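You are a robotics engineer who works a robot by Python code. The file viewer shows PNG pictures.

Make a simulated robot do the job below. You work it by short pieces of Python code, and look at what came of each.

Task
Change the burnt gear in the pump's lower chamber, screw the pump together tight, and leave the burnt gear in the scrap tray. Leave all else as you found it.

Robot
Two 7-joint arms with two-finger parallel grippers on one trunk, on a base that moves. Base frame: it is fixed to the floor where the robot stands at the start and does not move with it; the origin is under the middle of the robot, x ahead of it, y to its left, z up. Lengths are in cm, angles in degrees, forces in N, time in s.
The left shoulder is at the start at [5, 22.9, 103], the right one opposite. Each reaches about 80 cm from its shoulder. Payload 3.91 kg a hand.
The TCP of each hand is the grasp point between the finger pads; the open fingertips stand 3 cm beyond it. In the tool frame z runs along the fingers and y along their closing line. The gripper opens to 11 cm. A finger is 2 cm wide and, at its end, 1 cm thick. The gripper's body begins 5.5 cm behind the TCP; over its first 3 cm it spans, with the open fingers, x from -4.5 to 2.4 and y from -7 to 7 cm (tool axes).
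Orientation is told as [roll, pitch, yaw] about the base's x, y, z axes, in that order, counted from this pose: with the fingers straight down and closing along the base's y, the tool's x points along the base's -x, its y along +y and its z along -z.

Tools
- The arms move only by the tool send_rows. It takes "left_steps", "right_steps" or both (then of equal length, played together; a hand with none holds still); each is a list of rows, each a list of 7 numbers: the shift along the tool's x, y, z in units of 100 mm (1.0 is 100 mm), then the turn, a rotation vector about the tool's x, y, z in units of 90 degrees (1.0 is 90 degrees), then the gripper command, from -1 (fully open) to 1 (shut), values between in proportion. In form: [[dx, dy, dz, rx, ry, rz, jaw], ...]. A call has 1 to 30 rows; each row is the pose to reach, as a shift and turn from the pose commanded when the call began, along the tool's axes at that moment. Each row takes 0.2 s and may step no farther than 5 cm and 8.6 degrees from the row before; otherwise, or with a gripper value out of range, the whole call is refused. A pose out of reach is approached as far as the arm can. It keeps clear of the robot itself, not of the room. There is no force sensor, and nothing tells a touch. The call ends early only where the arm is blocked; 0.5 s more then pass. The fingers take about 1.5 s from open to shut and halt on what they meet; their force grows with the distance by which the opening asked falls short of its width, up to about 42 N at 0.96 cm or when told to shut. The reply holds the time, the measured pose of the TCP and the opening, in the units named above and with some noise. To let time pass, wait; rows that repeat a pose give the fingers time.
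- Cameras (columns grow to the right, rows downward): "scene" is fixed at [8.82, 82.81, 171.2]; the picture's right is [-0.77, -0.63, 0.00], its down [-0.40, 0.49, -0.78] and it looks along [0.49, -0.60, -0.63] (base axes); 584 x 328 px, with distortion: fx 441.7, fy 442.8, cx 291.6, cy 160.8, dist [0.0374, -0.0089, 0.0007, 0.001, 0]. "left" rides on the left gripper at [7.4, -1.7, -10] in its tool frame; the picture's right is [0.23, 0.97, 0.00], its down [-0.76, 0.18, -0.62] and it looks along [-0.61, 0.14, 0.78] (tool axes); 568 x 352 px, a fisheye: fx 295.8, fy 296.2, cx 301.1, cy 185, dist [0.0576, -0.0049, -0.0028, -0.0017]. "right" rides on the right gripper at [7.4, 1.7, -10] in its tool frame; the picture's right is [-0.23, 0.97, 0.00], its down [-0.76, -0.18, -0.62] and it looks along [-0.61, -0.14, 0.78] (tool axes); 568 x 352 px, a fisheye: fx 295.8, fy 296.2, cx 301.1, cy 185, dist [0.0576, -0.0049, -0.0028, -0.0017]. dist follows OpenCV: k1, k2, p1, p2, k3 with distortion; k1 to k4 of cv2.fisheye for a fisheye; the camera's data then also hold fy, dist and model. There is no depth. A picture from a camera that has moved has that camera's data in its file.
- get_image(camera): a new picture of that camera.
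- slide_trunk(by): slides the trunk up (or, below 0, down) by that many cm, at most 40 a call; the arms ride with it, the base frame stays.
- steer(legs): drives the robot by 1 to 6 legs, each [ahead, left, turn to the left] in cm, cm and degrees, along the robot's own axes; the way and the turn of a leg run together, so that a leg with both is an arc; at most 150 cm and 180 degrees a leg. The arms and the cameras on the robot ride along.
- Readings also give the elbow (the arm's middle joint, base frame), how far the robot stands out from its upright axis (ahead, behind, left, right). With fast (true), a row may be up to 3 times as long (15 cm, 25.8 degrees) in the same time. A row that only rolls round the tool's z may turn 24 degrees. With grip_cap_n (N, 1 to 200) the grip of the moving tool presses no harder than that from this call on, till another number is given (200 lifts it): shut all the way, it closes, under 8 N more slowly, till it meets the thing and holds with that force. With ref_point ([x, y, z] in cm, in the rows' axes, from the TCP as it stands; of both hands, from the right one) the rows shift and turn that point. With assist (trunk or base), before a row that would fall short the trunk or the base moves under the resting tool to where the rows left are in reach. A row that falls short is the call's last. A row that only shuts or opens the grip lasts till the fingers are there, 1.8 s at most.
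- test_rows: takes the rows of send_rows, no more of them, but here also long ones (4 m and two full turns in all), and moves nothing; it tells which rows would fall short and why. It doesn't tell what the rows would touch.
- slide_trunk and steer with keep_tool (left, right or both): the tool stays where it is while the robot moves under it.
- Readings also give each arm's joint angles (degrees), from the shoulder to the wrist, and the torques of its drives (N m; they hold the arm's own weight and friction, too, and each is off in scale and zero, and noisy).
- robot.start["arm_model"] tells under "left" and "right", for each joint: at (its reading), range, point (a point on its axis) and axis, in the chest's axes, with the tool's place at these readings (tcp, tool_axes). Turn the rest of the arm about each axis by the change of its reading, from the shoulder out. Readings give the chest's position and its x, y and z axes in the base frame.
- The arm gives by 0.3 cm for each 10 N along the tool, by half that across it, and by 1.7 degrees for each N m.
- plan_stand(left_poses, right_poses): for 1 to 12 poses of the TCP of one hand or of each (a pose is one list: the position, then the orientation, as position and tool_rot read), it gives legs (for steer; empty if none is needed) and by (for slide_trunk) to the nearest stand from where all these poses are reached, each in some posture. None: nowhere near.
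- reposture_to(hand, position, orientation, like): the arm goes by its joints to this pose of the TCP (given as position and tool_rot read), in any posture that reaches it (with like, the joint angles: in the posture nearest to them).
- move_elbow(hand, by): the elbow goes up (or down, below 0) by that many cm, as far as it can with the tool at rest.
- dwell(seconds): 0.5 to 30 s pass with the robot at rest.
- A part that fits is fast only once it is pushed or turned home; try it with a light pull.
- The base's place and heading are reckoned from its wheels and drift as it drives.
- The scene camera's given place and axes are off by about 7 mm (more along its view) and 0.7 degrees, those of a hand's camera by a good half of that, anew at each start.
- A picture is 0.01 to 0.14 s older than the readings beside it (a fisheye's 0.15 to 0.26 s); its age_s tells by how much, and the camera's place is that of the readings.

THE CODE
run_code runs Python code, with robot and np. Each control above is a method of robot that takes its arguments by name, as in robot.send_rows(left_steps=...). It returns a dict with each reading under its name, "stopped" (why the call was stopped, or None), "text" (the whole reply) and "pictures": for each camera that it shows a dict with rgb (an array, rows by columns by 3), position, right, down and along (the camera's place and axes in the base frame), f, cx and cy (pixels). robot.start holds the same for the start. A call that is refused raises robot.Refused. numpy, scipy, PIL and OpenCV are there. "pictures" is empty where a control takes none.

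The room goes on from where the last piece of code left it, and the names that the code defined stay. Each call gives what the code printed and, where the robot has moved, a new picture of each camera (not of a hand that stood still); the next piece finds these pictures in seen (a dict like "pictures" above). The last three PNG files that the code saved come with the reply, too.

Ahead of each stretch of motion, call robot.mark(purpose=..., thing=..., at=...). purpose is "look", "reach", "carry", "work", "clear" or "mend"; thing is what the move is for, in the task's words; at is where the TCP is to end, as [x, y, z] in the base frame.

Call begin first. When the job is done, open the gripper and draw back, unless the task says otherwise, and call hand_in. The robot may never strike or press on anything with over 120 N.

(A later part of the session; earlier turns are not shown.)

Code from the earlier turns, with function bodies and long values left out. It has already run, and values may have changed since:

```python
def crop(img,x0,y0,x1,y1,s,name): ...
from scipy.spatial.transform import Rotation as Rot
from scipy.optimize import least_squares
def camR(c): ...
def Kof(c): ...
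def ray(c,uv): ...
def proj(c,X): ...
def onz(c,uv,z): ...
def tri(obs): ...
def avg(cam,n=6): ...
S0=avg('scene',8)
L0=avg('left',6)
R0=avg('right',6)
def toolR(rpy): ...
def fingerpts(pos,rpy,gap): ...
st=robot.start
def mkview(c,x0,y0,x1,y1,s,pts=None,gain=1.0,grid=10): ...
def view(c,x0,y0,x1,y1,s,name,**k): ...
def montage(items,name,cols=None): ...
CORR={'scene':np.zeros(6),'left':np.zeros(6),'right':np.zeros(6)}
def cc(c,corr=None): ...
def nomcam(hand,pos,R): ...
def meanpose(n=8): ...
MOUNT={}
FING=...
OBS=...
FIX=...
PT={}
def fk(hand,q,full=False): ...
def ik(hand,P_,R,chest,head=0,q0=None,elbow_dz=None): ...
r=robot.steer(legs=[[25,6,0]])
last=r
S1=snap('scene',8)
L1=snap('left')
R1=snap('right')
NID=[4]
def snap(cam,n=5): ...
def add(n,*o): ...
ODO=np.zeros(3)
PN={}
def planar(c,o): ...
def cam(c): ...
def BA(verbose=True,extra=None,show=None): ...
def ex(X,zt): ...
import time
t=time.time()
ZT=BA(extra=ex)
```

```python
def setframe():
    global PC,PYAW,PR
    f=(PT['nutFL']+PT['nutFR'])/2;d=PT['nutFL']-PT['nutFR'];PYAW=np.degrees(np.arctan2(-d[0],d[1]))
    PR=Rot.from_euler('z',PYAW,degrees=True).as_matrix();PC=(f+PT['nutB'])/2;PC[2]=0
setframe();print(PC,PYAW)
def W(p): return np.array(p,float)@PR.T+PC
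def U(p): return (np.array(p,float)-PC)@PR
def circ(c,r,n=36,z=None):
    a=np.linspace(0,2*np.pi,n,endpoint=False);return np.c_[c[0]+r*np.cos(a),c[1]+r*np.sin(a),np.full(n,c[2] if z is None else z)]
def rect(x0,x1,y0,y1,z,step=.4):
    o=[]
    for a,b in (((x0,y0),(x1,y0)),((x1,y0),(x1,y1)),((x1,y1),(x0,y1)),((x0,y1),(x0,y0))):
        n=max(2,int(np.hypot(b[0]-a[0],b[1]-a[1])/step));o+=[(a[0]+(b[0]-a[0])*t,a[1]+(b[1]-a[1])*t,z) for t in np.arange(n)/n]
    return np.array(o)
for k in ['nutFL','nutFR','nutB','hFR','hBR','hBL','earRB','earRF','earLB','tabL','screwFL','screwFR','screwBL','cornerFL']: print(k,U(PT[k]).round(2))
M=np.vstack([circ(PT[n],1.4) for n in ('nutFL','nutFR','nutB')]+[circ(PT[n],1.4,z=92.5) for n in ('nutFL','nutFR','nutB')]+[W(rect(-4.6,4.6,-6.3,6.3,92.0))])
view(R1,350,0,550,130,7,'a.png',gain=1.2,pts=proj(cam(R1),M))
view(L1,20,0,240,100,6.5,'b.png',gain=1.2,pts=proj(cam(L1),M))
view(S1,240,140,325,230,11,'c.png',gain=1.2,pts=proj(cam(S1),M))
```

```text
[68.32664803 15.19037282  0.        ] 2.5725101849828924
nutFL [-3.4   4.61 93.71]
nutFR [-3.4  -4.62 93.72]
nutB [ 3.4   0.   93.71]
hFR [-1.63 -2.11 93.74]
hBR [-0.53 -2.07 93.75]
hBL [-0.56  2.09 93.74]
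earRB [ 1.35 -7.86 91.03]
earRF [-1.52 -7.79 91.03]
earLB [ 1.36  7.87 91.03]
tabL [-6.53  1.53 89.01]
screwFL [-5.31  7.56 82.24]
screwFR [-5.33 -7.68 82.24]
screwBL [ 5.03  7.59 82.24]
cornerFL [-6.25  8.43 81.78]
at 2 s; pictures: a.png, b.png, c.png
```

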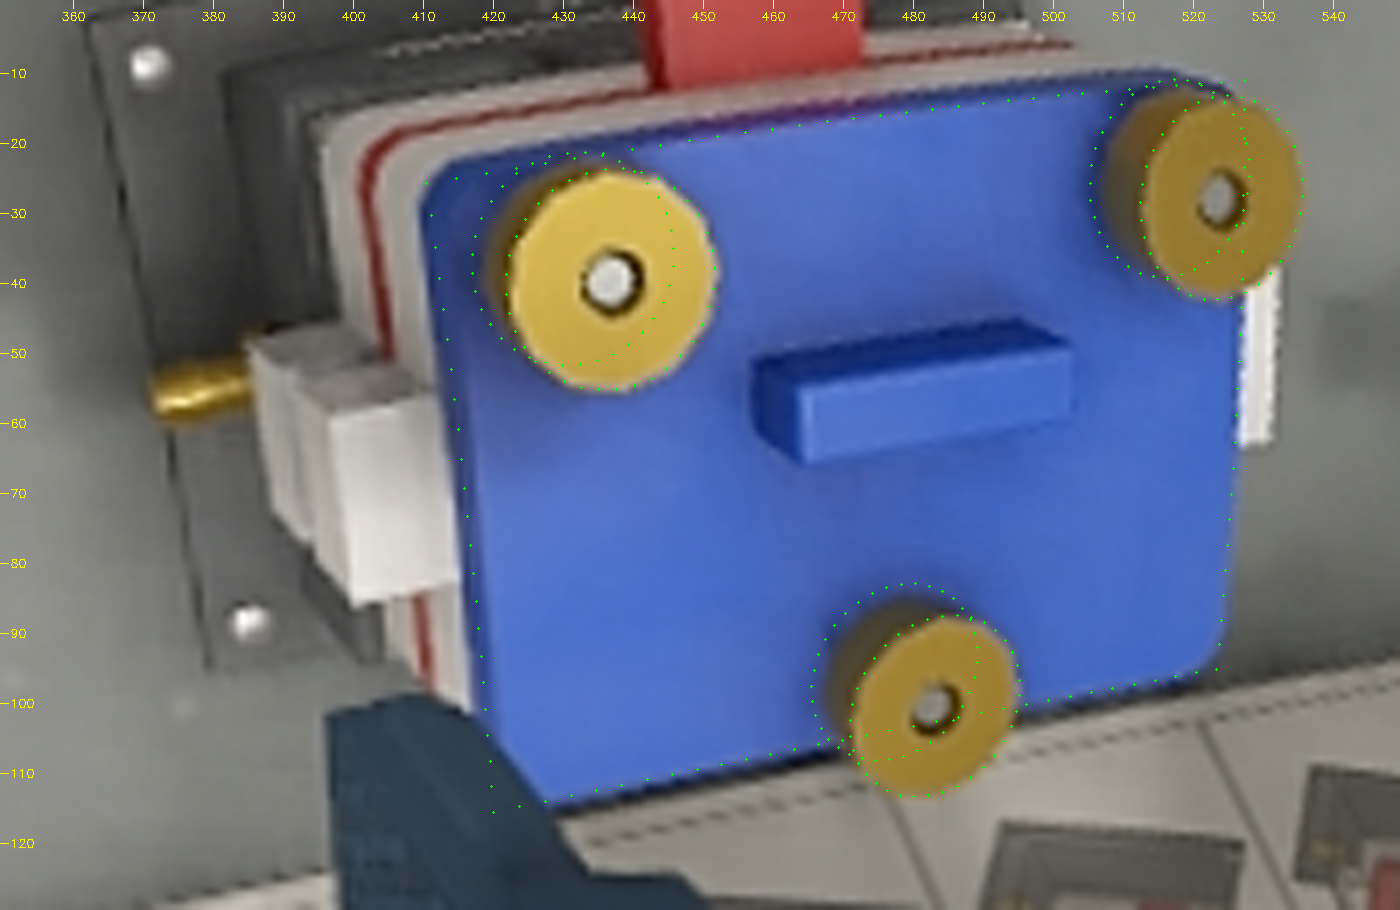

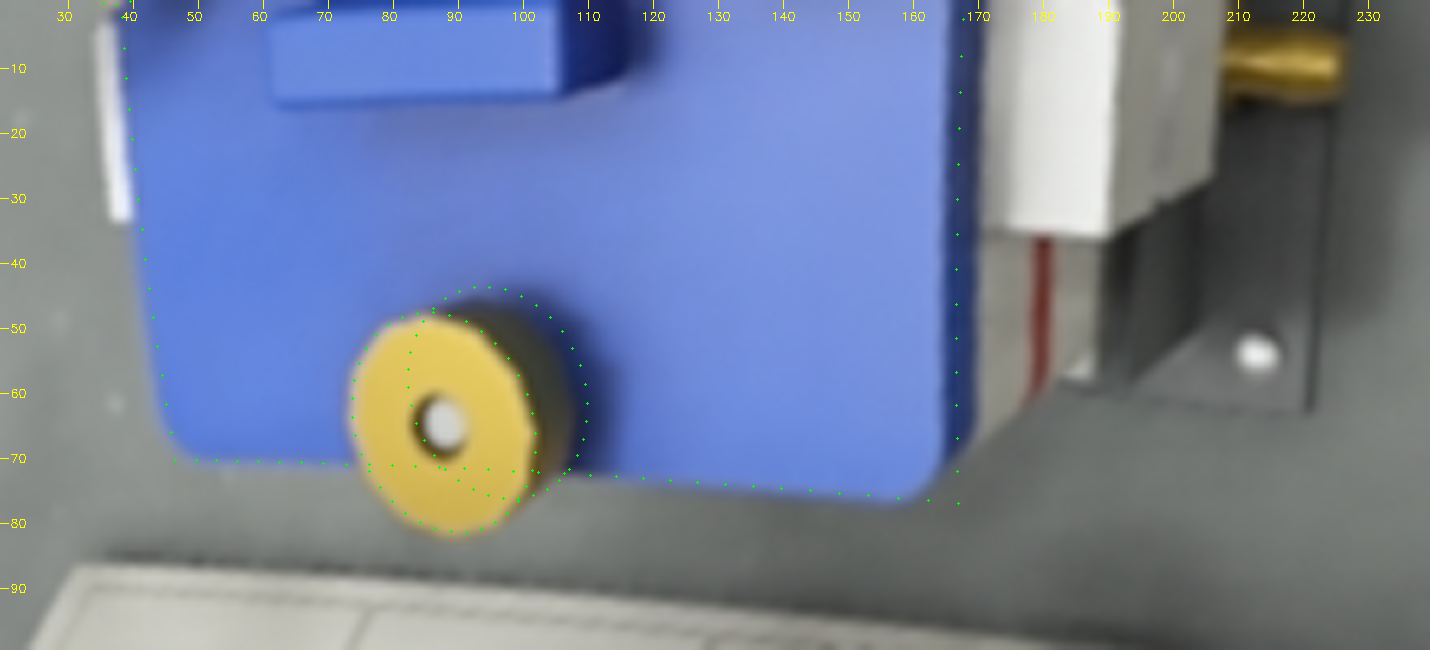

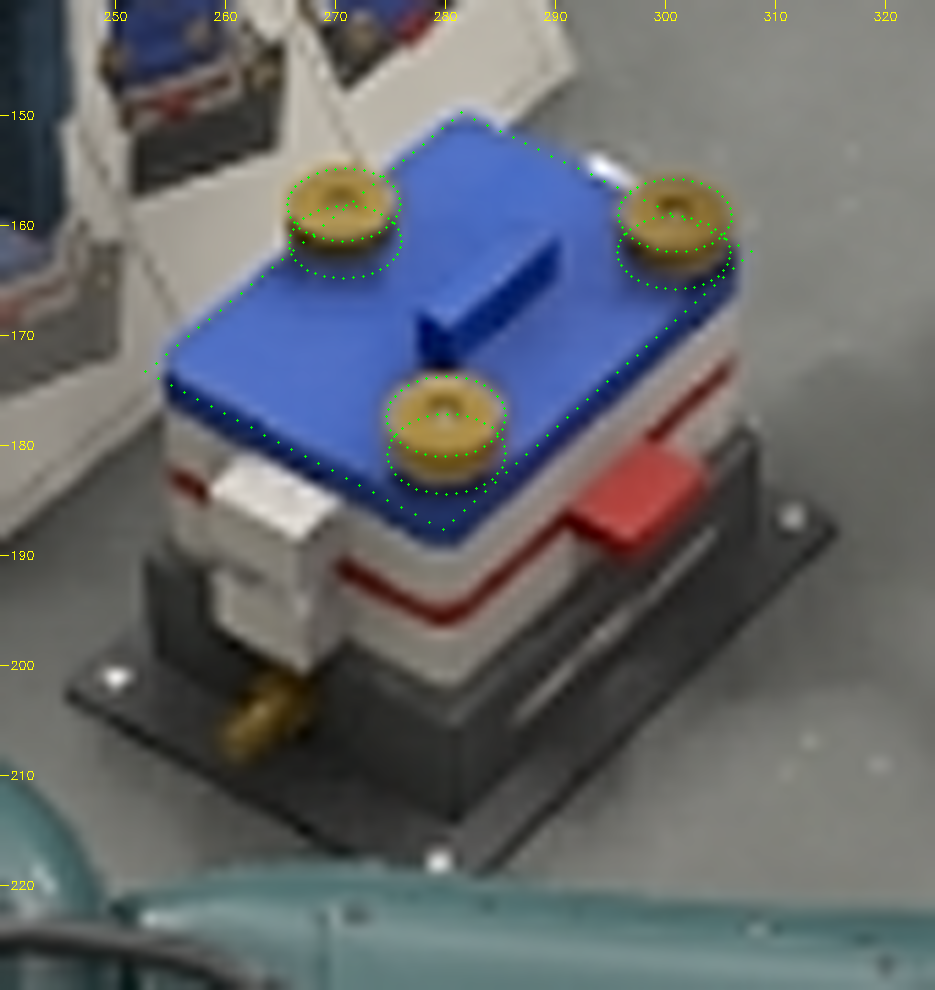

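```python
from scipy.spatial.transform import Slerp
CMD={};LOG=[]
def jawv(g): return float(np.clip(1-2*g/11,-1,1))
def sync(h,r=None,keepjaw=True):
    r=r or last
    g=CMD[h]['g'] if h in CMD else 11.
    CMD[h]=dict(p=np.array(r[h+'_position'],float),R=toolR(r[h+'_tool_rot']),g=g)
def tcp_from_cam(c):
    k=cc(c,PN.get(c.get('id'),np.zeros(6)));p,A=MOUNT[c['name']];R=camR(k)@A.T;U_,_,Vt=np.linalg.svd(R);R=U_@Vt
    return k['position']-R@p,R
def rpy(R): return Rot.from_matrix(R@np.diag([-1.,1,-1])).as_euler('xyz',degrees=True)
for h,c in (('left',L1),('right',R1)):
    sync(h);p,R=tcp_from_cam(c);print(h,CMD[h]['p'],p.round(2),rpy(R).round(2),'start+odo',np.array(st[h+'_position'])+[24.8,6.0,0])
CMD['left'].update(p=np.array([71.32,32.24,103.83]),R=toolR([0,0,0.03]));CMD['right'].update(p=np.array([65.68,-2.21,108.65]),R=toolR([-0.03,0,-.03]))
def Y(yaw): return toolR([0,0,yaw])
def seg(a,p=None,R=None,g=None,v=4.0,w=8.0,n=None,ease=True):
    """poses from a=(p,R,g) to the goal, eased"""
    p=a[0] if p is None else np.array(p,float);R=a[1] if R is None else R;g=a[2] if g is None else g
    rv=Rot.from_matrix(a[1].T@R).as_rotvec();d=np.linalg.norm(p-a[0]);ang=np.degrees(np.linalg.norm(rv))
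    m=max(d/v,ang/w,1e-6);n=n or int(np.ceil(m))
    return [(a[0]+(p-a[0])*t,a[1]@Rot.from_rotvec(rv*t).as_matrix(),a[2]+(g-a[2])*t) for t in np.arange(1,n+1)/n]
class Path:
    def __init__(s,h): s.h=h;c=CMD[h];s.a=(c['p'].copy(),c['R'].copy(),c['g']);s.P=[]
    @property
    def e(s): return s.P[-1] if s.P else s.a
    def to(s,p=None,R=None,g=None,**k): s.P+=seg(s.e,p,R,g,**k);return s
    def by(s,d,**k): return s.to(s.e[0]+np.array(d,float),**k)
    def grip(s,g): s.P.append((s.e[0],s.e[1],g));return s
    def hold(s,n=1): s.P+=[s.e]*n;return s
    def roll(s,deg,dz=0,w=23.5):
        # deg>0 is counter-clockwise seen from above
        a=s.e;n=int(np.ceil(abs(deg)/w))
        s.P+=[(a[0]+np.array([0,0,dz*t]),a[1]@Rot.from_euler('z',-deg*t,degrees=True).as_matrix(),a[2]) for t in np.arange(1,n+1)/n];return s
    def curve(s,pts,R=None,g=None,v=4.0,w=8.0,r=3.0,t0=0.,t1=1.):
        # rounded polyline; the turn and the jaws run on the way
        a=s.e;Q=[a[0]]+[np.array(p,float) for p in pts];D=[Q[0]]
        for i in range(1,len(Q)-1):
            u=Q[i-1]-Q[i];w_=Q[i+1]-Q[i];ru=min(r,np.linalg.norm(u)/2);rw=min(r,np.linalg.norm(w_)/2)
            A=Q[i]+u/np.linalg.norm(u)*ru;B=Q[i]+w_/np.linalg.norm(w_)*rw
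            D+=[(1-t)**2*A+2*t*(1-t)*Q[i]+t*t*B for t in np.linspace(0,1,9)]
        D=np.array(D+[Q[-1]]);L=np.r_[0,np.cumsum(np.linalg.norm(np.diff(D,axis=0),axis=1))]
        R=a[1] if R is None else R;g=a[2] if g is None else g
        rv=Rot.from_matrix(a[1].T@R).as_rotvec() if not np.isscalar(R) else np.array([0,0,-np.radians(R)])
        ang=np.degrees(np.linalg.norm(rv));n=int(np.ceil(max(L[-1]/v*1.25,ang/w/(t1-t0),2)))
        for t in np.arange(1,n+1)/n:
            e=.5*t+.5*(.5-.5*np.cos(np.pi*t));e=t+.8*(e-t);k=np.clip((t-t0)/(t1-t0),0,1)
            s.P.append((np.array([np.interp(e*L[-1],L,D[:,j]) for j in range(3)]),a[1]@Rot.from_rotvec(rv*k).as_matrix(),a[2]+(g-a[2])*k))
        return s
def torows(a,P):
    rows=[];prev=np.zeros(3)
    for p,R,g in P:
        rv=Rot.from_matrix(a[1].T@R).as_rotvec()
        rows.append([*(a[1].T@(p-a[0])/10),*(np.degrees(rv)/90),jawv(g)])
    return [[float(x) for x in r] for r in rows]
def test(*ps):
    n=max(len(p.P) for p in ps);k={}
    for p in ps:
        P=p.P+[p.e]*(n-len(p.P))
        if n>30: P=[P[int(i)] for i in np.linspace(0,n-1,30).round()]
        k[p.h+'_steps']=torows(p.a,P)
    print(robot.test_rows(**k)['text'])
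def rep(r,hs):
    for h in hs:
        e=np.array(r[h+'_position'])-CMD[h]['p'];er=np.degrees(Rot.from_matrix(toolR(r[h+'_tool_rot'])@CMD[h]['R'].T).as_rotvec())
        print(h,'t',r['time'],r[h+'_position'],r[h+'_tool_rot'],'err',e.round(2),er.round(1),'gap',r[h+'_finger_gap'],'\n   q',r[h+'_joint angles'],'tq',r[h+'_joint torques'],'elb',r[h+'_elbow'],'chest z',r['chest position'][2])
def run(*ps,quiet=False,**kw):
    global last
    n=max(len(p.P) for p in ps);full={p.h:p.P+[p.e]*(n-len(p.P)) for p in ps}
    for i in range(0,n,30):
        k={h+'_steps':torows((CMD[h]['p'],CMD[h]['R']),P[i:i+30]) for h,P in full.items()}
        r=robot.send_rows(**k,**kw);last=r
        for h,P in full.items():
            e=P[i:i+30][-1];CMD[h]=dict(p=e[0].copy(),R=e[1].copy(),g=e[2]);LOG.append((h,dict(CMD[h]),{a:b for a,b in r.items() if a!='pictures'}))
        if r['stopped']:
            print('STOPPED',r['stopped']);print(r['text']);raise RuntimeError('stopped')
    if not quiet: rep(r,list(full))
    return r
n1=PT['nutFL']
p=Path('left').curve([[n1[0],n1[1],99.5]],R=Y(-55),g=4.2);print(len(p.P));test(p)
p.to([n1[0],n1[1],95.65]).roll(325);test(p)
```

```text
left [ 71.32  32.16 103.87] [ 71.35  32.17 103.76] [ 0.06 -0.07 -0.11] start+odo [ 71.31  32.35 103.77]
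right [ 65.75  -2.23 108.64] [ 65.59  -2.15 108.62] [-0.17 -0.02 -0.1 ] start+odo [ 65.57  -2.21 108.68]
7
every row is in reach
left hand would fall short: row 19, 20, 21, 22 (row 19: joint 6, 7 at its end (1 is at the shoulder); short by 0.0 cm and 91.0 degrees; another posture of the arm reaches the last pose; with assist the robot looks for a place from which the rows are in reach)
at 2 s; pictures: scene
```

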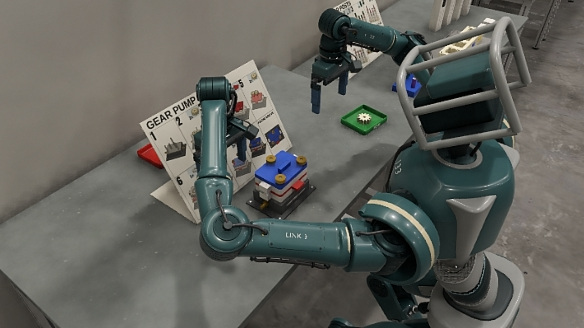

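```python
def torows(a,P):
    rows=[];prev=np.zeros(3)
    for p,R,g in P:
        rv=Rot.from_matrix(a[1].T@R).as_rotvec();th=np.linalg.norm(rv)
        if th>1e-6:
            alt=rv*(1-2*np.pi/th)
            if np.linalg.norm(alt-prev)<np.linalg.norm(rv-prev): rv=alt
        prev=rv
        rows.append([*(a[1].T@(p-a[0])/10),*(np.degrees(rv)/90),jawv(g)])
    return [[float(x) for x in r] for r in rows]
test(p)
```

```text
every row is in reach
at 2 s; pictures: scene
```

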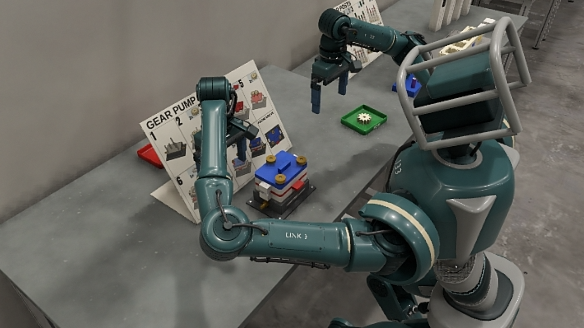

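```python
robot.mark(purpose='reach',thing='front left nut of the pump',at=[n1[0],n1[1],95.65])
p=Path('left').curve([[n1[0],n1[1]+1,101.5],[n1[0],n1[1],98.3]],R=Y(-55),g=4.2)
run(p)
L2=snap('left')
M=np.vstack([circ(PT[n],1.4) for n in ('nutFL','nutFR','nutB')])
view(L2,150,0,450,240,4.5,'a.png',gain=1.2,pts=proj(cam(L2),M))
```

```text
left t 4.0 [64.67, 19.62, 98.24] [0.0, 0.0, -55.2] err [-0.05 -0.02 -0.06] [ 0.   0.  -0.2] gap 4.19 
   q [107.0, 39.1, -83.5, 108.5, -71.6, 101.8, -163.0] tq [12.24, 0.0, 5.25, -1.8, 0.14, 0.12, 0.02] elb [54.18, 46.6, 110.63] chest z 102.81
at 4 s; pictures: scene, left, a.png
```

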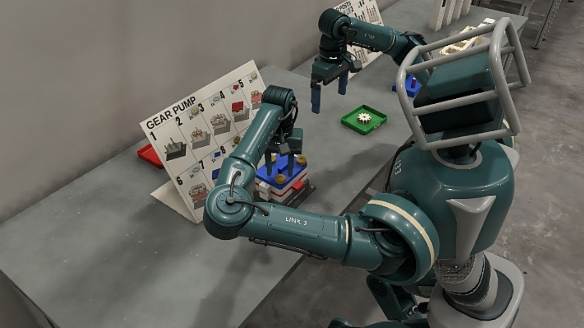

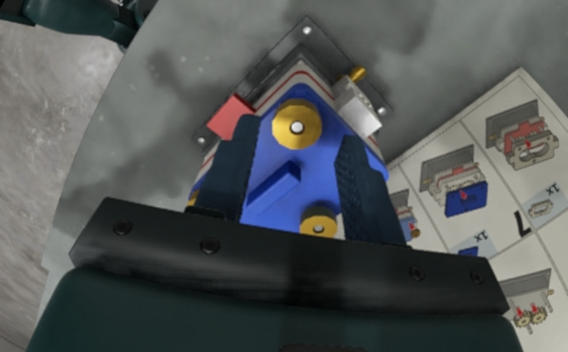

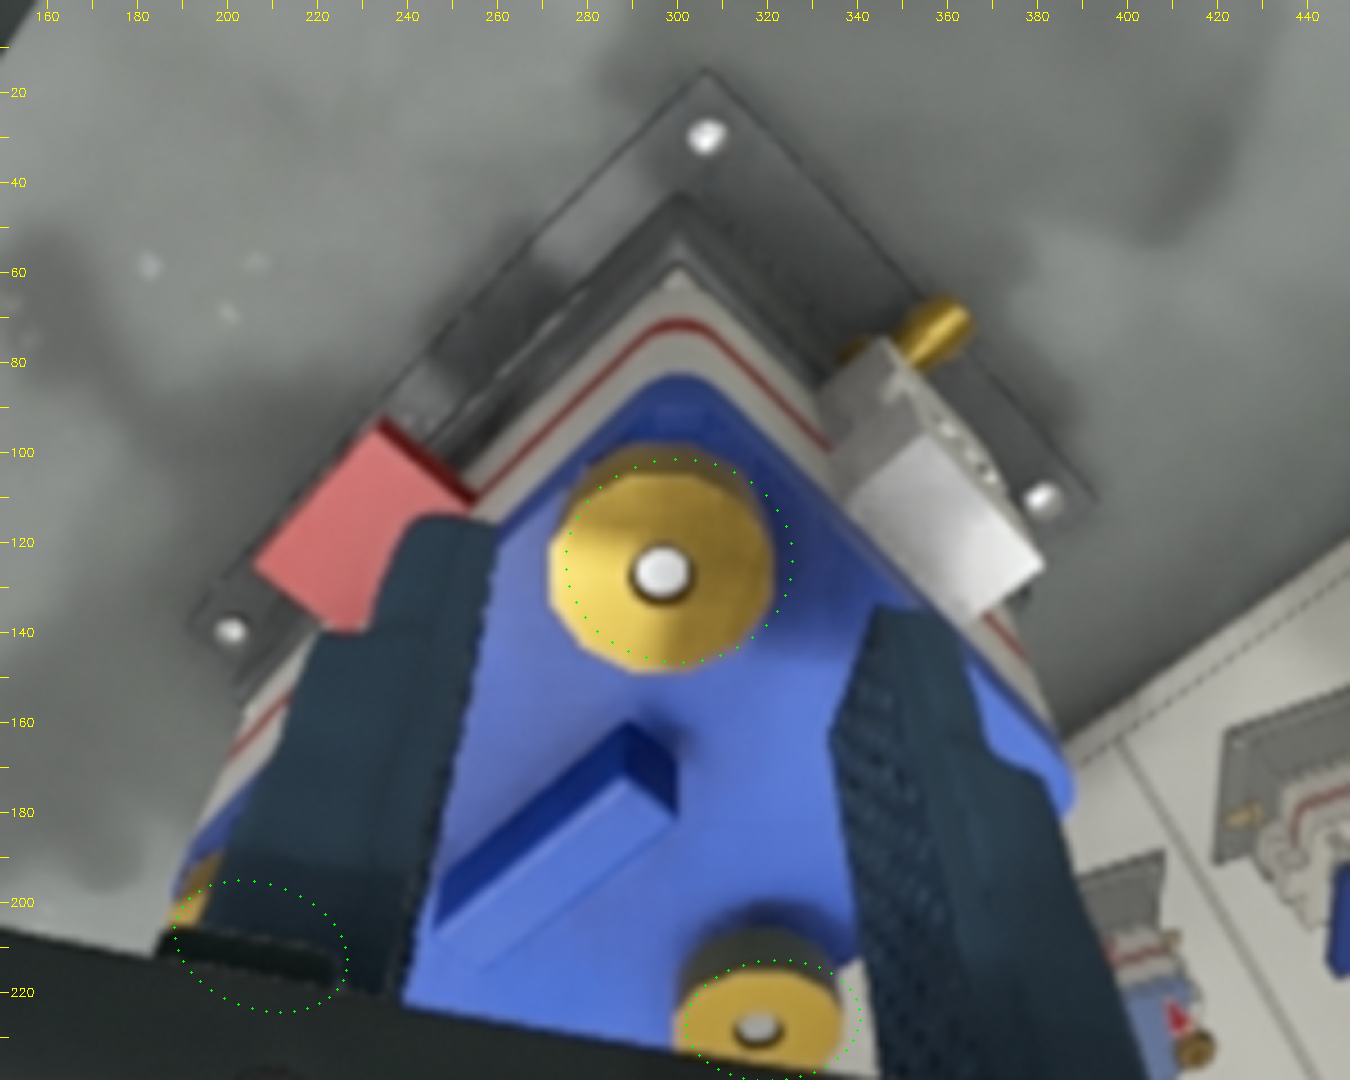

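```python
add('nutFL',(L2,(296.4,127),.4));add('nutB',(L2,(318,228.4)));add('screwFL',(L2,(306.4,29.7)));add('screwFR',(L2,(200.8,139.8)));add('screwBL',(L2,(381.3,110.2)))
add('cornerFL',(L2,(306.5,14.5),.8));add('tabL',(L2,(233,95)));add('earLB',(L2,(381.7,125)));add('hBL',(L2,(300,181.3)));add('hFR',(L2,(245.5,207),.8))
ZT=BA(extra=ex,show=['nutFL','nutFR','nutB','screwFL','tabL','earLB','hBL','fingleft','fingright']);setframe();print(PC,PYAW);print({k:v.round(2) for k,v in PN.items()})
print(tcp_from_cam(L2)[0],rpy(tcp_from_cam(L2)[1]), L2['position'])
```

```text
scene [-1.35  0.14 -0.17 -0.52  0.52 -0.36] [0.22 0.24 0.23 0.5  0.45 0.45]
left [ 0.17  0.19  0.02  0.07  0.17 -0.22] [0.19 0.18 0.12 0.06 0.06 0.06]
right [-0.29 -0.3   0.3   0.61  0.    0.07] [0.2  0.16 0.12 0.05 0.06 0.06]
table,hw,tz [81.85  0.96  3.  ] odo [ 0.   -0.04 -0.25] cost 29.7
screwFL (array([62.57, 22.47, 82.31]), array([0.08, 0.07, 0.15])) [[0.2, -0.1], [0.3, -0.3], [0.0, 0.2], [-0.0, 0.1]]
nutFL (array([64.69, 19.56, 93.77]), array([0.06, 0.06, 0.1 ])) [[0.1, 0.2], [-0.2, 1.1], [0.0, -0.1], [0.1, -0.2]]
tabL (array([61.57, 16.38, 89.09]), array([0.07, 0.07, 0.14])) [[-0.1, 0.7], [-0.7, 0.5], [0.2, -1.3], [0.1, 0.1]]
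nutFR (array([65.09, 10.37, 93.78]), array([0.08, 0.07, 0.11])) [[-0.1, -0.0], [-0.2, 0.4]]
nutB (array([71.67, 15.28, 93.78]), array([0.08, 0.07, 0.1 ])) [[0.1, -0.1], [0.1, 0.5], [0.2, 0.3], [-0.1, -0.2]]
hBL (array([67.63, 17.18, 93.79]), array([0.07, 0.06, 0.1 ])) [[0.1, 0.0], [-0.1, -0.0], [-0.1, -0.5], [-0.1, -0.1]]
earLB (array([69.3 , 23.01, 91.09]), array([0.08, 0.06, 0.12])) [[0.3, -0.3], [0.2, -0.1], [-0.1, -0.3], [-0.7, 0.1]]
fingleft  [[[-0.3, 0.0], [-0.2, -0.1], [0.1, 1.0], [0.1, 0.2]]]
fingright  [[[-0.2, -0.8], [0.1, -0.5], [-0.0, 0.3], [0.4, 0.4]]]
[68.28209652 15.12281236  0.        ] 2.5201156209811293
{0: array([ 0.03, -0.02,  0.  , -0.02, -0.02, -0.05]), 1: array([-0.02,  0.01,  0.04,  0.04,  0.04,  0.02]), 2: array([ 0.02, -0.  ,  0.04, -0.02, -0.08, -0.03]), 3: array([-0.01, -0.03,  0.  , -0.04,  0.05, -0.01]), 4: array([ 0.  ,  0.05, -0.01,  0.13, -0.05,  0.02])}
[64.81808343 19.58614842 98.17492612] [ 8.68584211e-02  4.51690439e-02 -5.52592913e+01] [ 59.13  24.57 108.25]
at 4 s; pictures: none, as the robot has not moved
```

```python
def snap(h,n=5):
    c=avg(h,n);c['name']=h
    if h!='scene':
        c['id']=NID[0];NID[0]+=1;c['cmd']=dict(CMD[h]);c['raw']={k:c[k].copy() for k in ('position','right','down','along')}
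        c['read']=(np.array(last[h+'_position']),toolR(last[h+'_tool_rot']));blend(c)
    return c
def blend(c):
    h=c['name'];a=nomcam(h,c['cmd']['p'],c['cmd']['R']);b=nomcam(h,*c['read'])
    c['position']=.5*a['position']+.25*b['position']+.25*c['raw']['position']
    for k in ('right','down','along'): c[k]=.5*b[k]+.5*c['raw'][k]
def camc(c):
    # calibrated camera, placed by the commanded position and the measured attitude
    h=c['name'];Rm=Rot.from_matrix([c['read'][1],camR(c['raw'])@MOUNT[h][1].T]).mean().as_matrix()
    return cc(nomcam(h,c['cmd']['p'],Rm))
L2['cmd']=dict(CMD['left']);L2['raw']={k:L2[k].copy() for k in ('position','right','down','along')};L2['read']=(np.array(last['left_position']),toolR(last['left_tool_rot']));blend(L2)
print(nomcam('left',CMD['left']['p'],CMD['left']['R'])['position'],nomcam('left',*L2['read'])['position'],L2['raw']['position'])
PN[4]*=0
ZT=BA(extra=ex,show=['nutFL','nutFR','nutB']);setframe();print(PC,PYAW)
for z in (93.6,93.77,93.9): print(onz(camc(L2),(296.4,127),z).round(2),onz(camc(L2),(318,228.4),z).round(2))
# outline of the head
o=np.array([(271.3,122),(272.5,133.5),(279,143.5),(290,149),(302,148.7),(313.5,143),(320.5,133.5),(321.5,121.5),(315,111.5),(304,105.3),(291,104.7),(279,111)])
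Q=onz(camc(L2),o,93.77);c_=Q.mean(0);print(c_,np.linalg.norm(Q-c_,axis=1).round(2),np.degrees(np.arctan2(*(Q-c_)[:,1::-1].T)).round(0)%30)
```

```text
[ 59.08710731  24.72723232 108.33      ] [ 59.05076594  24.72629108 108.27      ] [ 59.13  24.57 108.25]
scene [-1.37  0.14 -0.18 -0.52  0.51 -0.41] [0.22 0.24 0.23 0.5  0.45 0.45]
left [ 0.17  0.2   0.05  0.07  0.17 -0.21] [0.19 0.18 0.12 0.06 0.06 0.06]
right [-0.25 -0.28  0.3   0.61  0.01  0.07] [0.19 0.16 0.12 0.05 0.06 0.06]
table,hw,tz [81.84  0.96  3.  ] odo [-0.01 -0.01 -0.24] cost 28.4
nutFL (array([64.67, 19.6 , 93.77]), array([0.06, 0.06, 0.1 ])) [[0.1, 0.2], [-0.2, 1.1], [0.0, -0.1], [0.1, -0.2]]
nutFR (array([65.08, 10.4 , 93.78]), array([0.07, 0.07, 0.11])) [[-0.1, -0.0], [-0.2, 0.3]]
nutB (array([71.67, 15.31, 93.77]), array([0.08, 0.06, 0.1 ])) [[0.0, -0.2], [0.1, 0.5], [0.2, 0.3], [-0.1, -0.2]]
[68.27198143 15.15769891  0.        ] 2.558336139100682
[64.71 19.5  93.6 ] [71.84 15.12 93.6 ]
[64.65 19.56 93.77] [71.69 15.23 93.77]
[64.6  19.61 93.9 ] [71.58 15.31 93.9 ]
[64.68385198 19.54110698 93.77      ] [1.44 1.41 1.45 1.45 1.41 1.39 1.4  1.43 1.41 1.41 1.42 1.39] [3. 3. 3. 2. 1. 2. 3. 4. 3. 1. 0. 1.]
at 4 s; pictures: none, as the robot has not moved
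```

```python
NUT={'FL':np.array([64.67,19.56])};ZN=95.72
p=Path('left').to([*NUT['FL'],ZN],R=Y(-42.5),g=3.8,v=1.0).grip(0)
run(p)
robot.mark(purpose='work',thing='front left nut of the pump',at=[*NUT['FL'],ZN])
run(Path('left').roll(5,w=2.5))
L3=snap('left');view(L3,200,80,400,240,6,'a.png',gain=1.2,pts=proj(camc(L3),circ([*NUT['FL'],93.77],1.4)))
```

```text
left t 5.5 [64.59, 19.52, 95.63] [-0.1, 0.0, -42.4] err [-0.08 -0.04 -0.09] [-0.1  0.1  0.1] gap 2.69 
   q [106.2, 39.9, -87.0, 110.8, -73.5, 97.9, -150.0] tq [11.65, -0.66, 5.16, -1.8, -0.18, 0.22, 0.01] elb [54.07, 46.8, 110.16] chest z 102.8
left t 6.2 [64.6, 19.52, 95.63] [0.1, 0.0, -37.7] err [-0.07 -0.04 -0.09] [ 0.1 -0.1 -0.2] gap 2.69 
   q [106.4, 39.9, -87.3, 110.8, -73.4, 97.8, -145.3] tq [11.8, -0.33, 4.88, -1.56, 0.07, -0.01, 0.04] elb [53.9, 47.6, 110.17] chest z 102.8
at 6 s; pictures: scene, left, a.png
```

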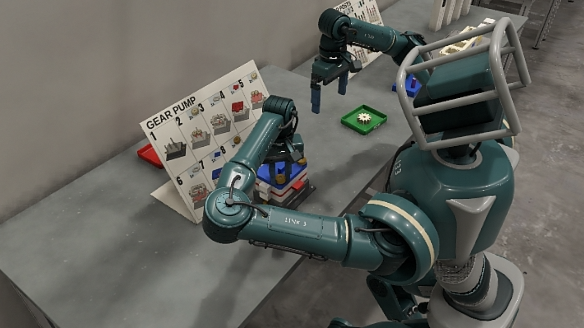

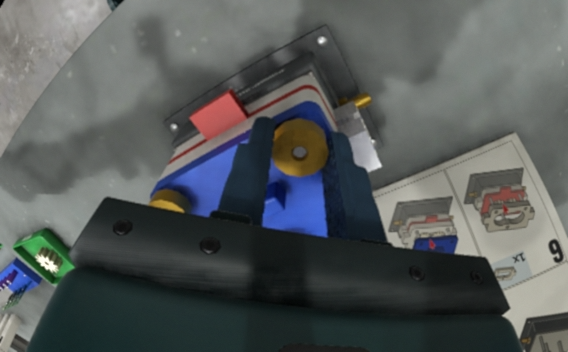

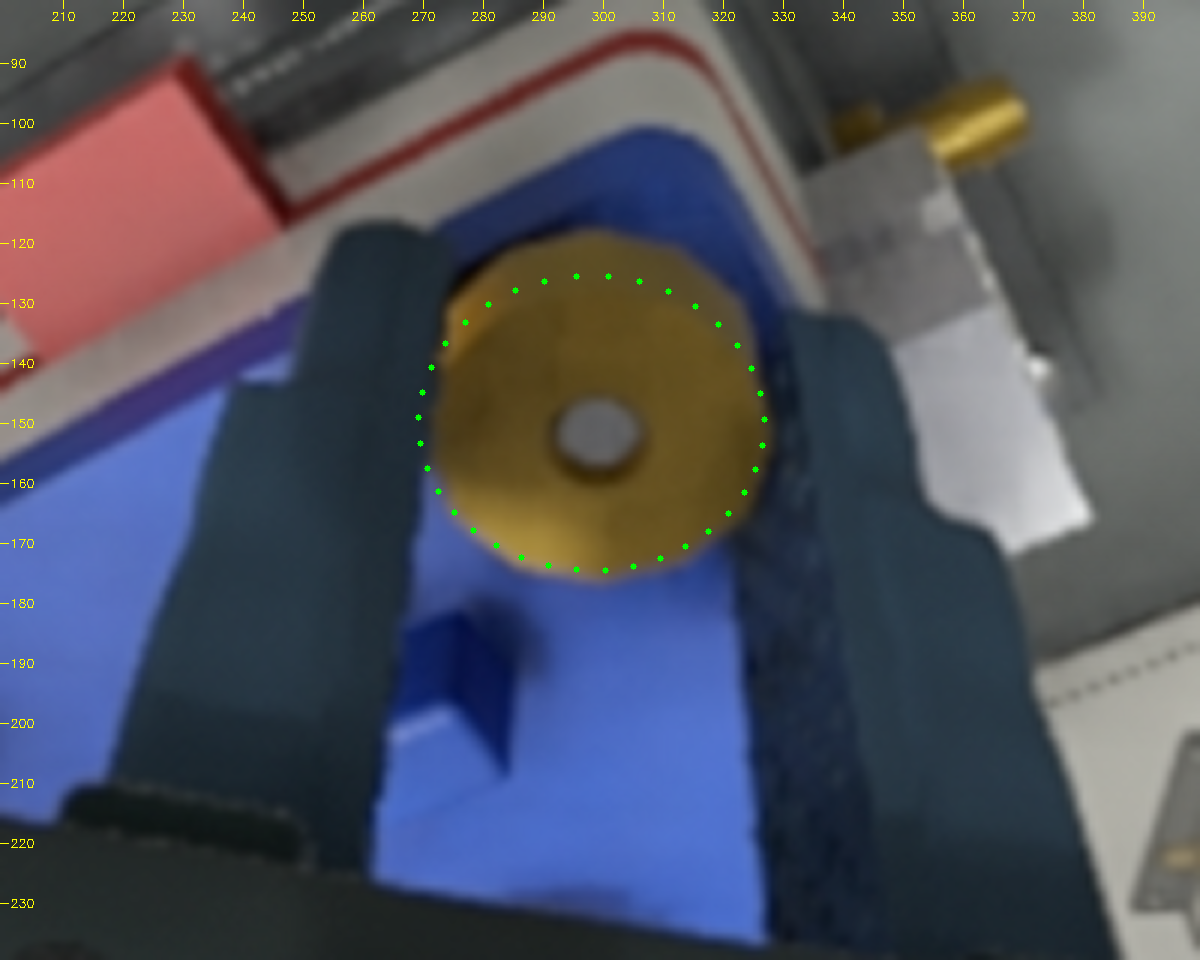

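```python
def toolcam(h): return cc(nomcam(h,[0,0,0],np.eye(3)))
for z in (1.8,1.87,1.95): print(onz(toolcam('left'),(299.2,152.3),z).round(2))
CMD['left']['p']+=np.array([-.06,-.03,-.08]);NUT['FL']=np.array([64.66,19.56]);ZN=95.64
p=Path('left').to([*NUT['FL'],ZN+.0],R=Y(-32.5)).roll(140)
run(p)
L4=snap('left');view(L4,200,80,400,240,6,'a.png',gain=1.2,pts=proj(camc(L4),circ([*NUT['FL'],93.77],1.4)))
```

```text
[0.05 0.04 1.8 ]
[0.01 0.05 1.87]
[-0.04  0.06  1.95]
left t 7.9 [64.46, 19.72, 95.69] [0.1, -0.3, 107.4] err [-0.2   0.16  0.05] [ 0.3  0.2 -0.1] gap 2.69 
   q [117.7, 39.4, -100.9, 111.0, -67.7, 89.5, -3.2] tq [11.86, -2.37, 5.73, -4.06, -0.66, -1.65, 0.05] elb [52.27, 46.89, 114.42] chest z 102.99
at 8 s; pictures: scene, left, a.png
```

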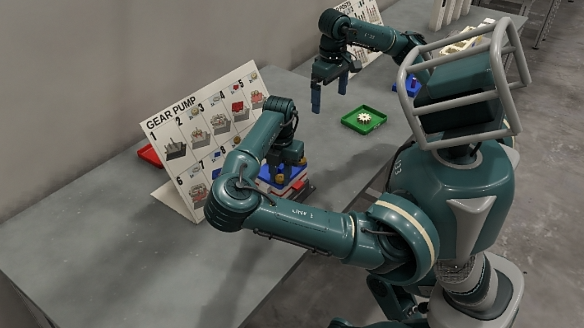

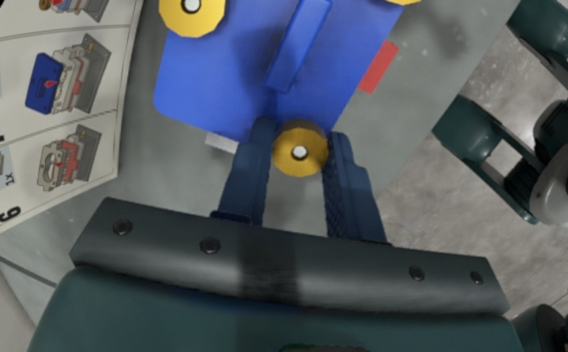

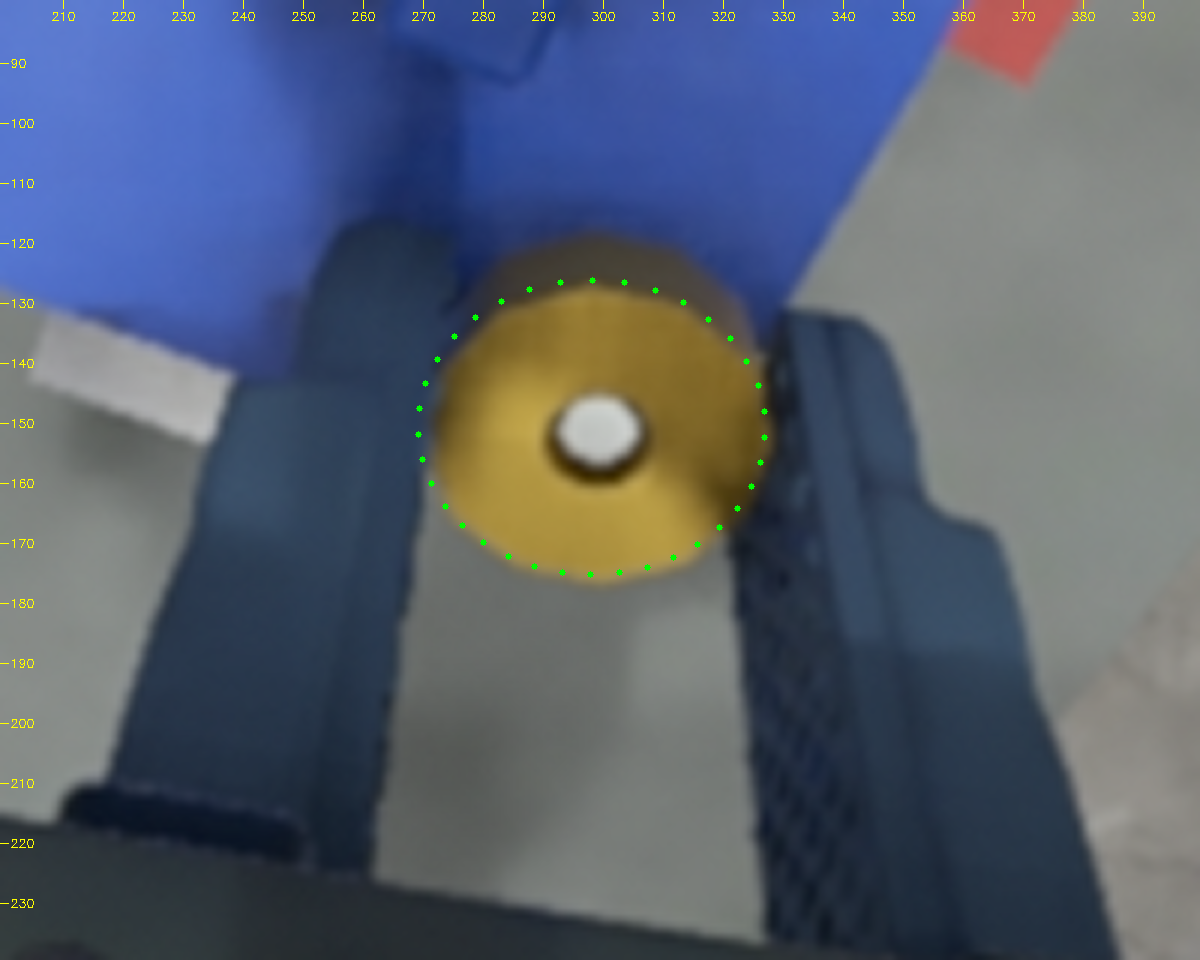

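```python
view(L3,150,10,400,230,5.5,'a.png',gain=1.2,pts=proj(cam(L3),np.array([PT[k] for k in PT])))
view(L4,140,0,440,180,4.8,'b.png',gain=1.3,pts=proj(cam(L4),np.array([PT[k] for k in PT])))
for c in (L3,L4): print(nomcam('left',c['cmd']['p'],c['cmd']['R'])['position'],nomcam('left',*c['read'])['position'],c['raw']['position'])
```

```text
[ 57.70429085  22.6861339  105.67      ] [ 57.6946463   22.68637126 105.65701767] [ 57.68  22.6  105.66]
[ 68.50654173  13.01369442 105.67      ] [ 68.32748218  13.12222317 105.67813408] [ 68.36  13.12 105.74]
at 8 s; pictures: a.png, b.png
```

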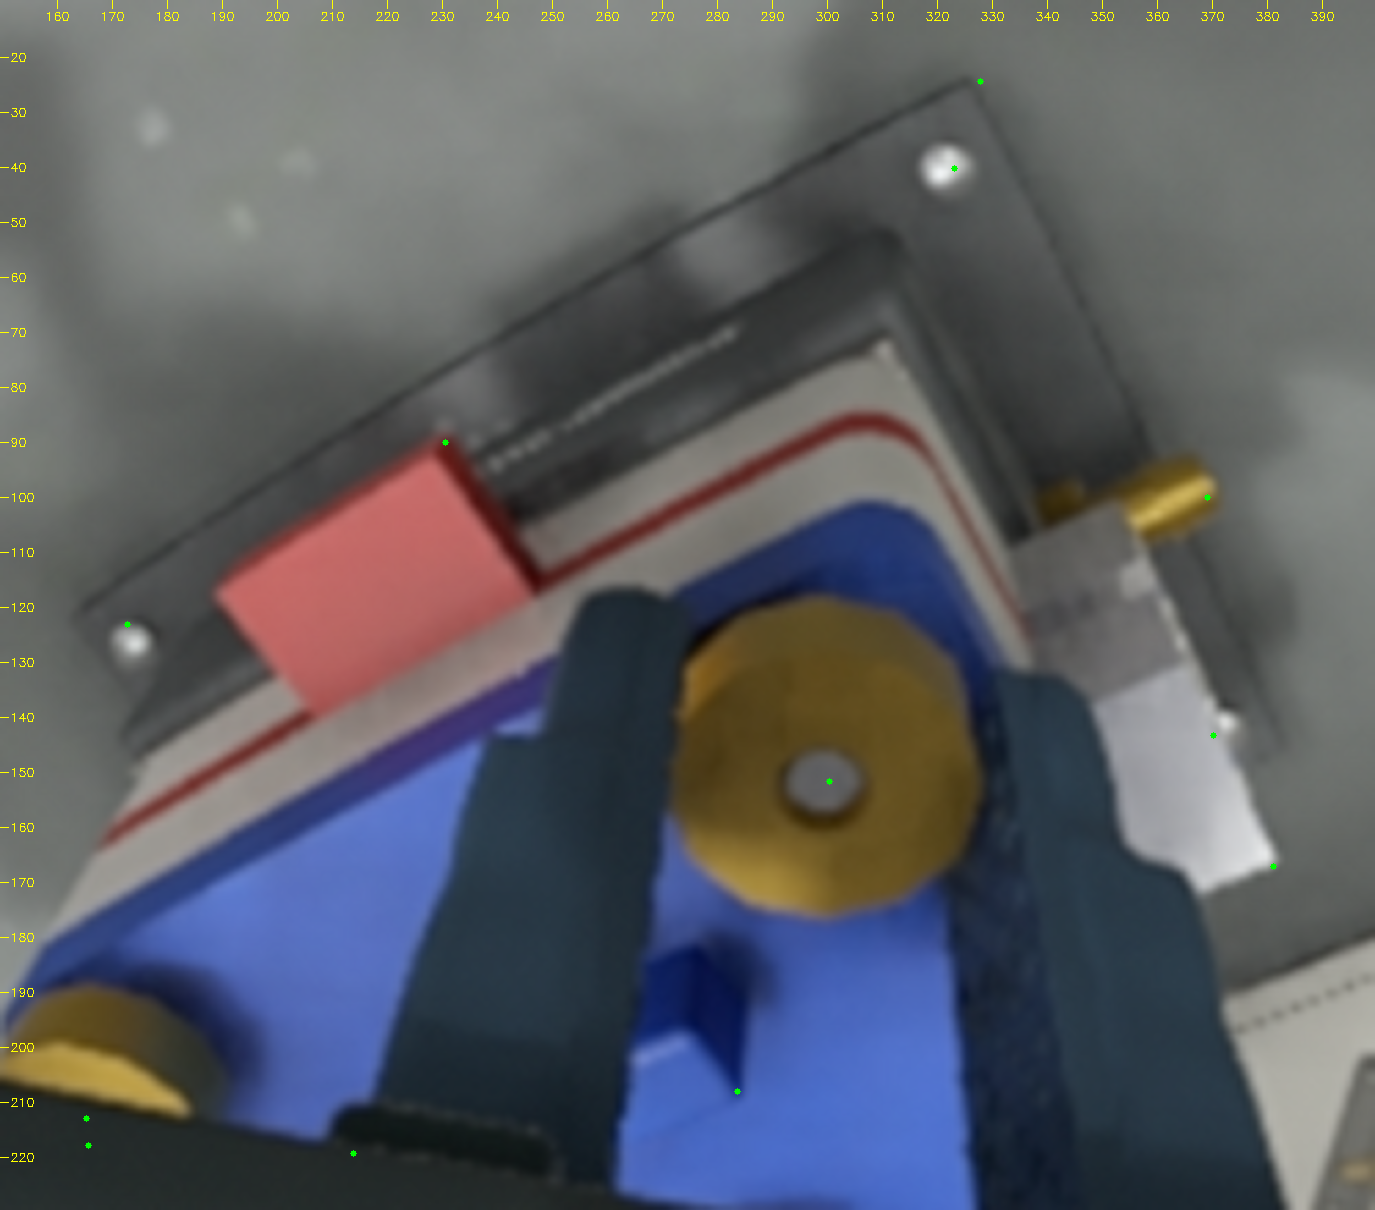

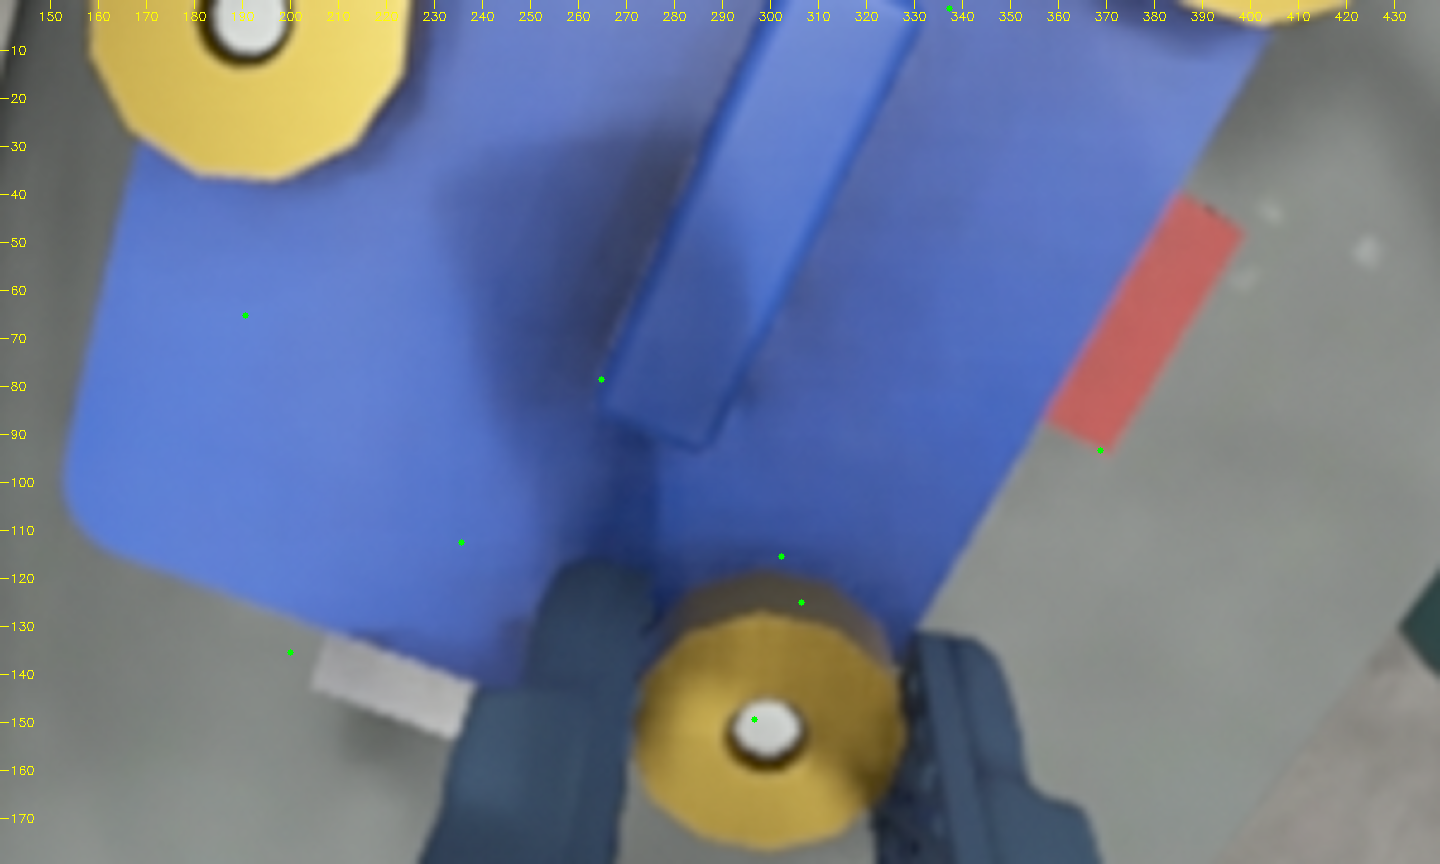

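```python
time.sleep(0.5)
r=robot.get_image(camera='left');print(r['text'],r['taken'],{k:v for k,v in r['pictures']['left'].items() if k!='rgb'})
L5=snap('left');print(L5['raw'],L4['raw'])
view(L5,140,0,440,180,4.8,'b.png',gain=1.3,pts=proj(cam(L5),np.array([PT[k] for k in PT])))
```

```text
taken  {'position': array([ 68.36,  13.12, 105.74]), 'right': array([-8.612e-01, -5.082e-01, -1.000e-04]), 'down': array([-0.3961,  0.6712,  0.6266]), 'along': array([-0.3183,  0.5397, -0.7793]), 'f': 295.8, 'cx': 301.1, 'cy': 185.0, 'fy': 296.2, 'dist': array([ 0.0576, -0.0049, -0.0028, -0.0017]), 'model': 'fisheye', 'age_s': 0.175}
{'position': array([ 68.36,  13.12, 105.74]), 'right': array([-8.612e-01, -5.082e-01, -1.000e-04]), 'down': array([-0.3961,  0.6712,  0.6266]), 'along': array([-0.3183,  0.5397, -0.7793])} {'position': array([ 68.36,  13.12, 105.74]), 'right': array([-8.612e-01, -5.082e-01, -1.000e-04]), 'down': array([-0.3961,  0.6712,  0.6266]), 'along': array([-0.3183,  0.5397, -0.7793])}
at 8 s; pictures: b.png
```

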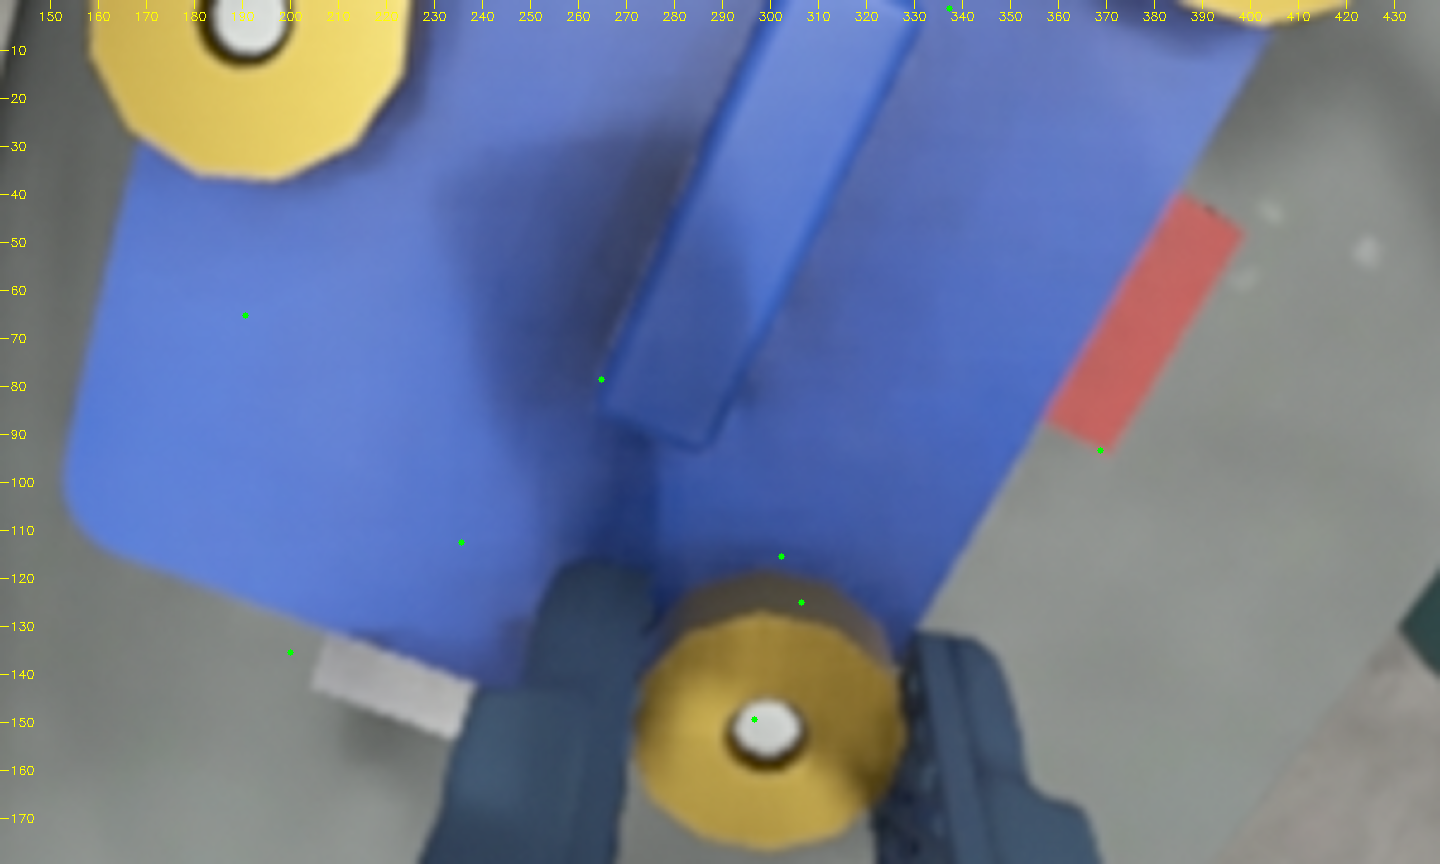

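```python
r=robot.dwell(seconds=0.5);last=r;rep(r,['left'])
L5=snap('left');print(L5['raw'],L4['raw'])
view(L5,140,0,440,180,4.8,'b.png',gain=1.3,pts=proj(cam(L5),np.array([PT[k] for k in PT])))
```

```text
left t 8.4 [64.46, 19.72, 95.69] [0.1, -0.4, 107.7] err [-0.2   0.16  0.05] [0.4 0.2 0.2] gap 2.69 
   q [117.7, 39.5, -101.0, 111.0, -67.6, 89.5, -2.9] tq [11.73, -1.16, 5.72, -3.68, -0.93, -1.7, 0.06] elb [52.27, 46.89, 114.42] chest z 102.99
{'position': array([ 68.36,  13.16, 105.71]), 'right': array([-8.591e-01, -5.118e-01,  7.000e-04]), 'down': array([-0.3983,  0.6694,  0.6271]), 'along': array([-0.3214,  0.5384, -0.7789])} {'position': array([ 68.36,  13.12, 105.74]), 'right': array([-8.612e-01, -5.082e-01, -1.000e-04]), 'down': array([-0.3961,  0.6712,  0.6266]), 'along': array([-0.3183,  0.5397, -0.7793])}
at 8 s; pictures: scene, b.png
```

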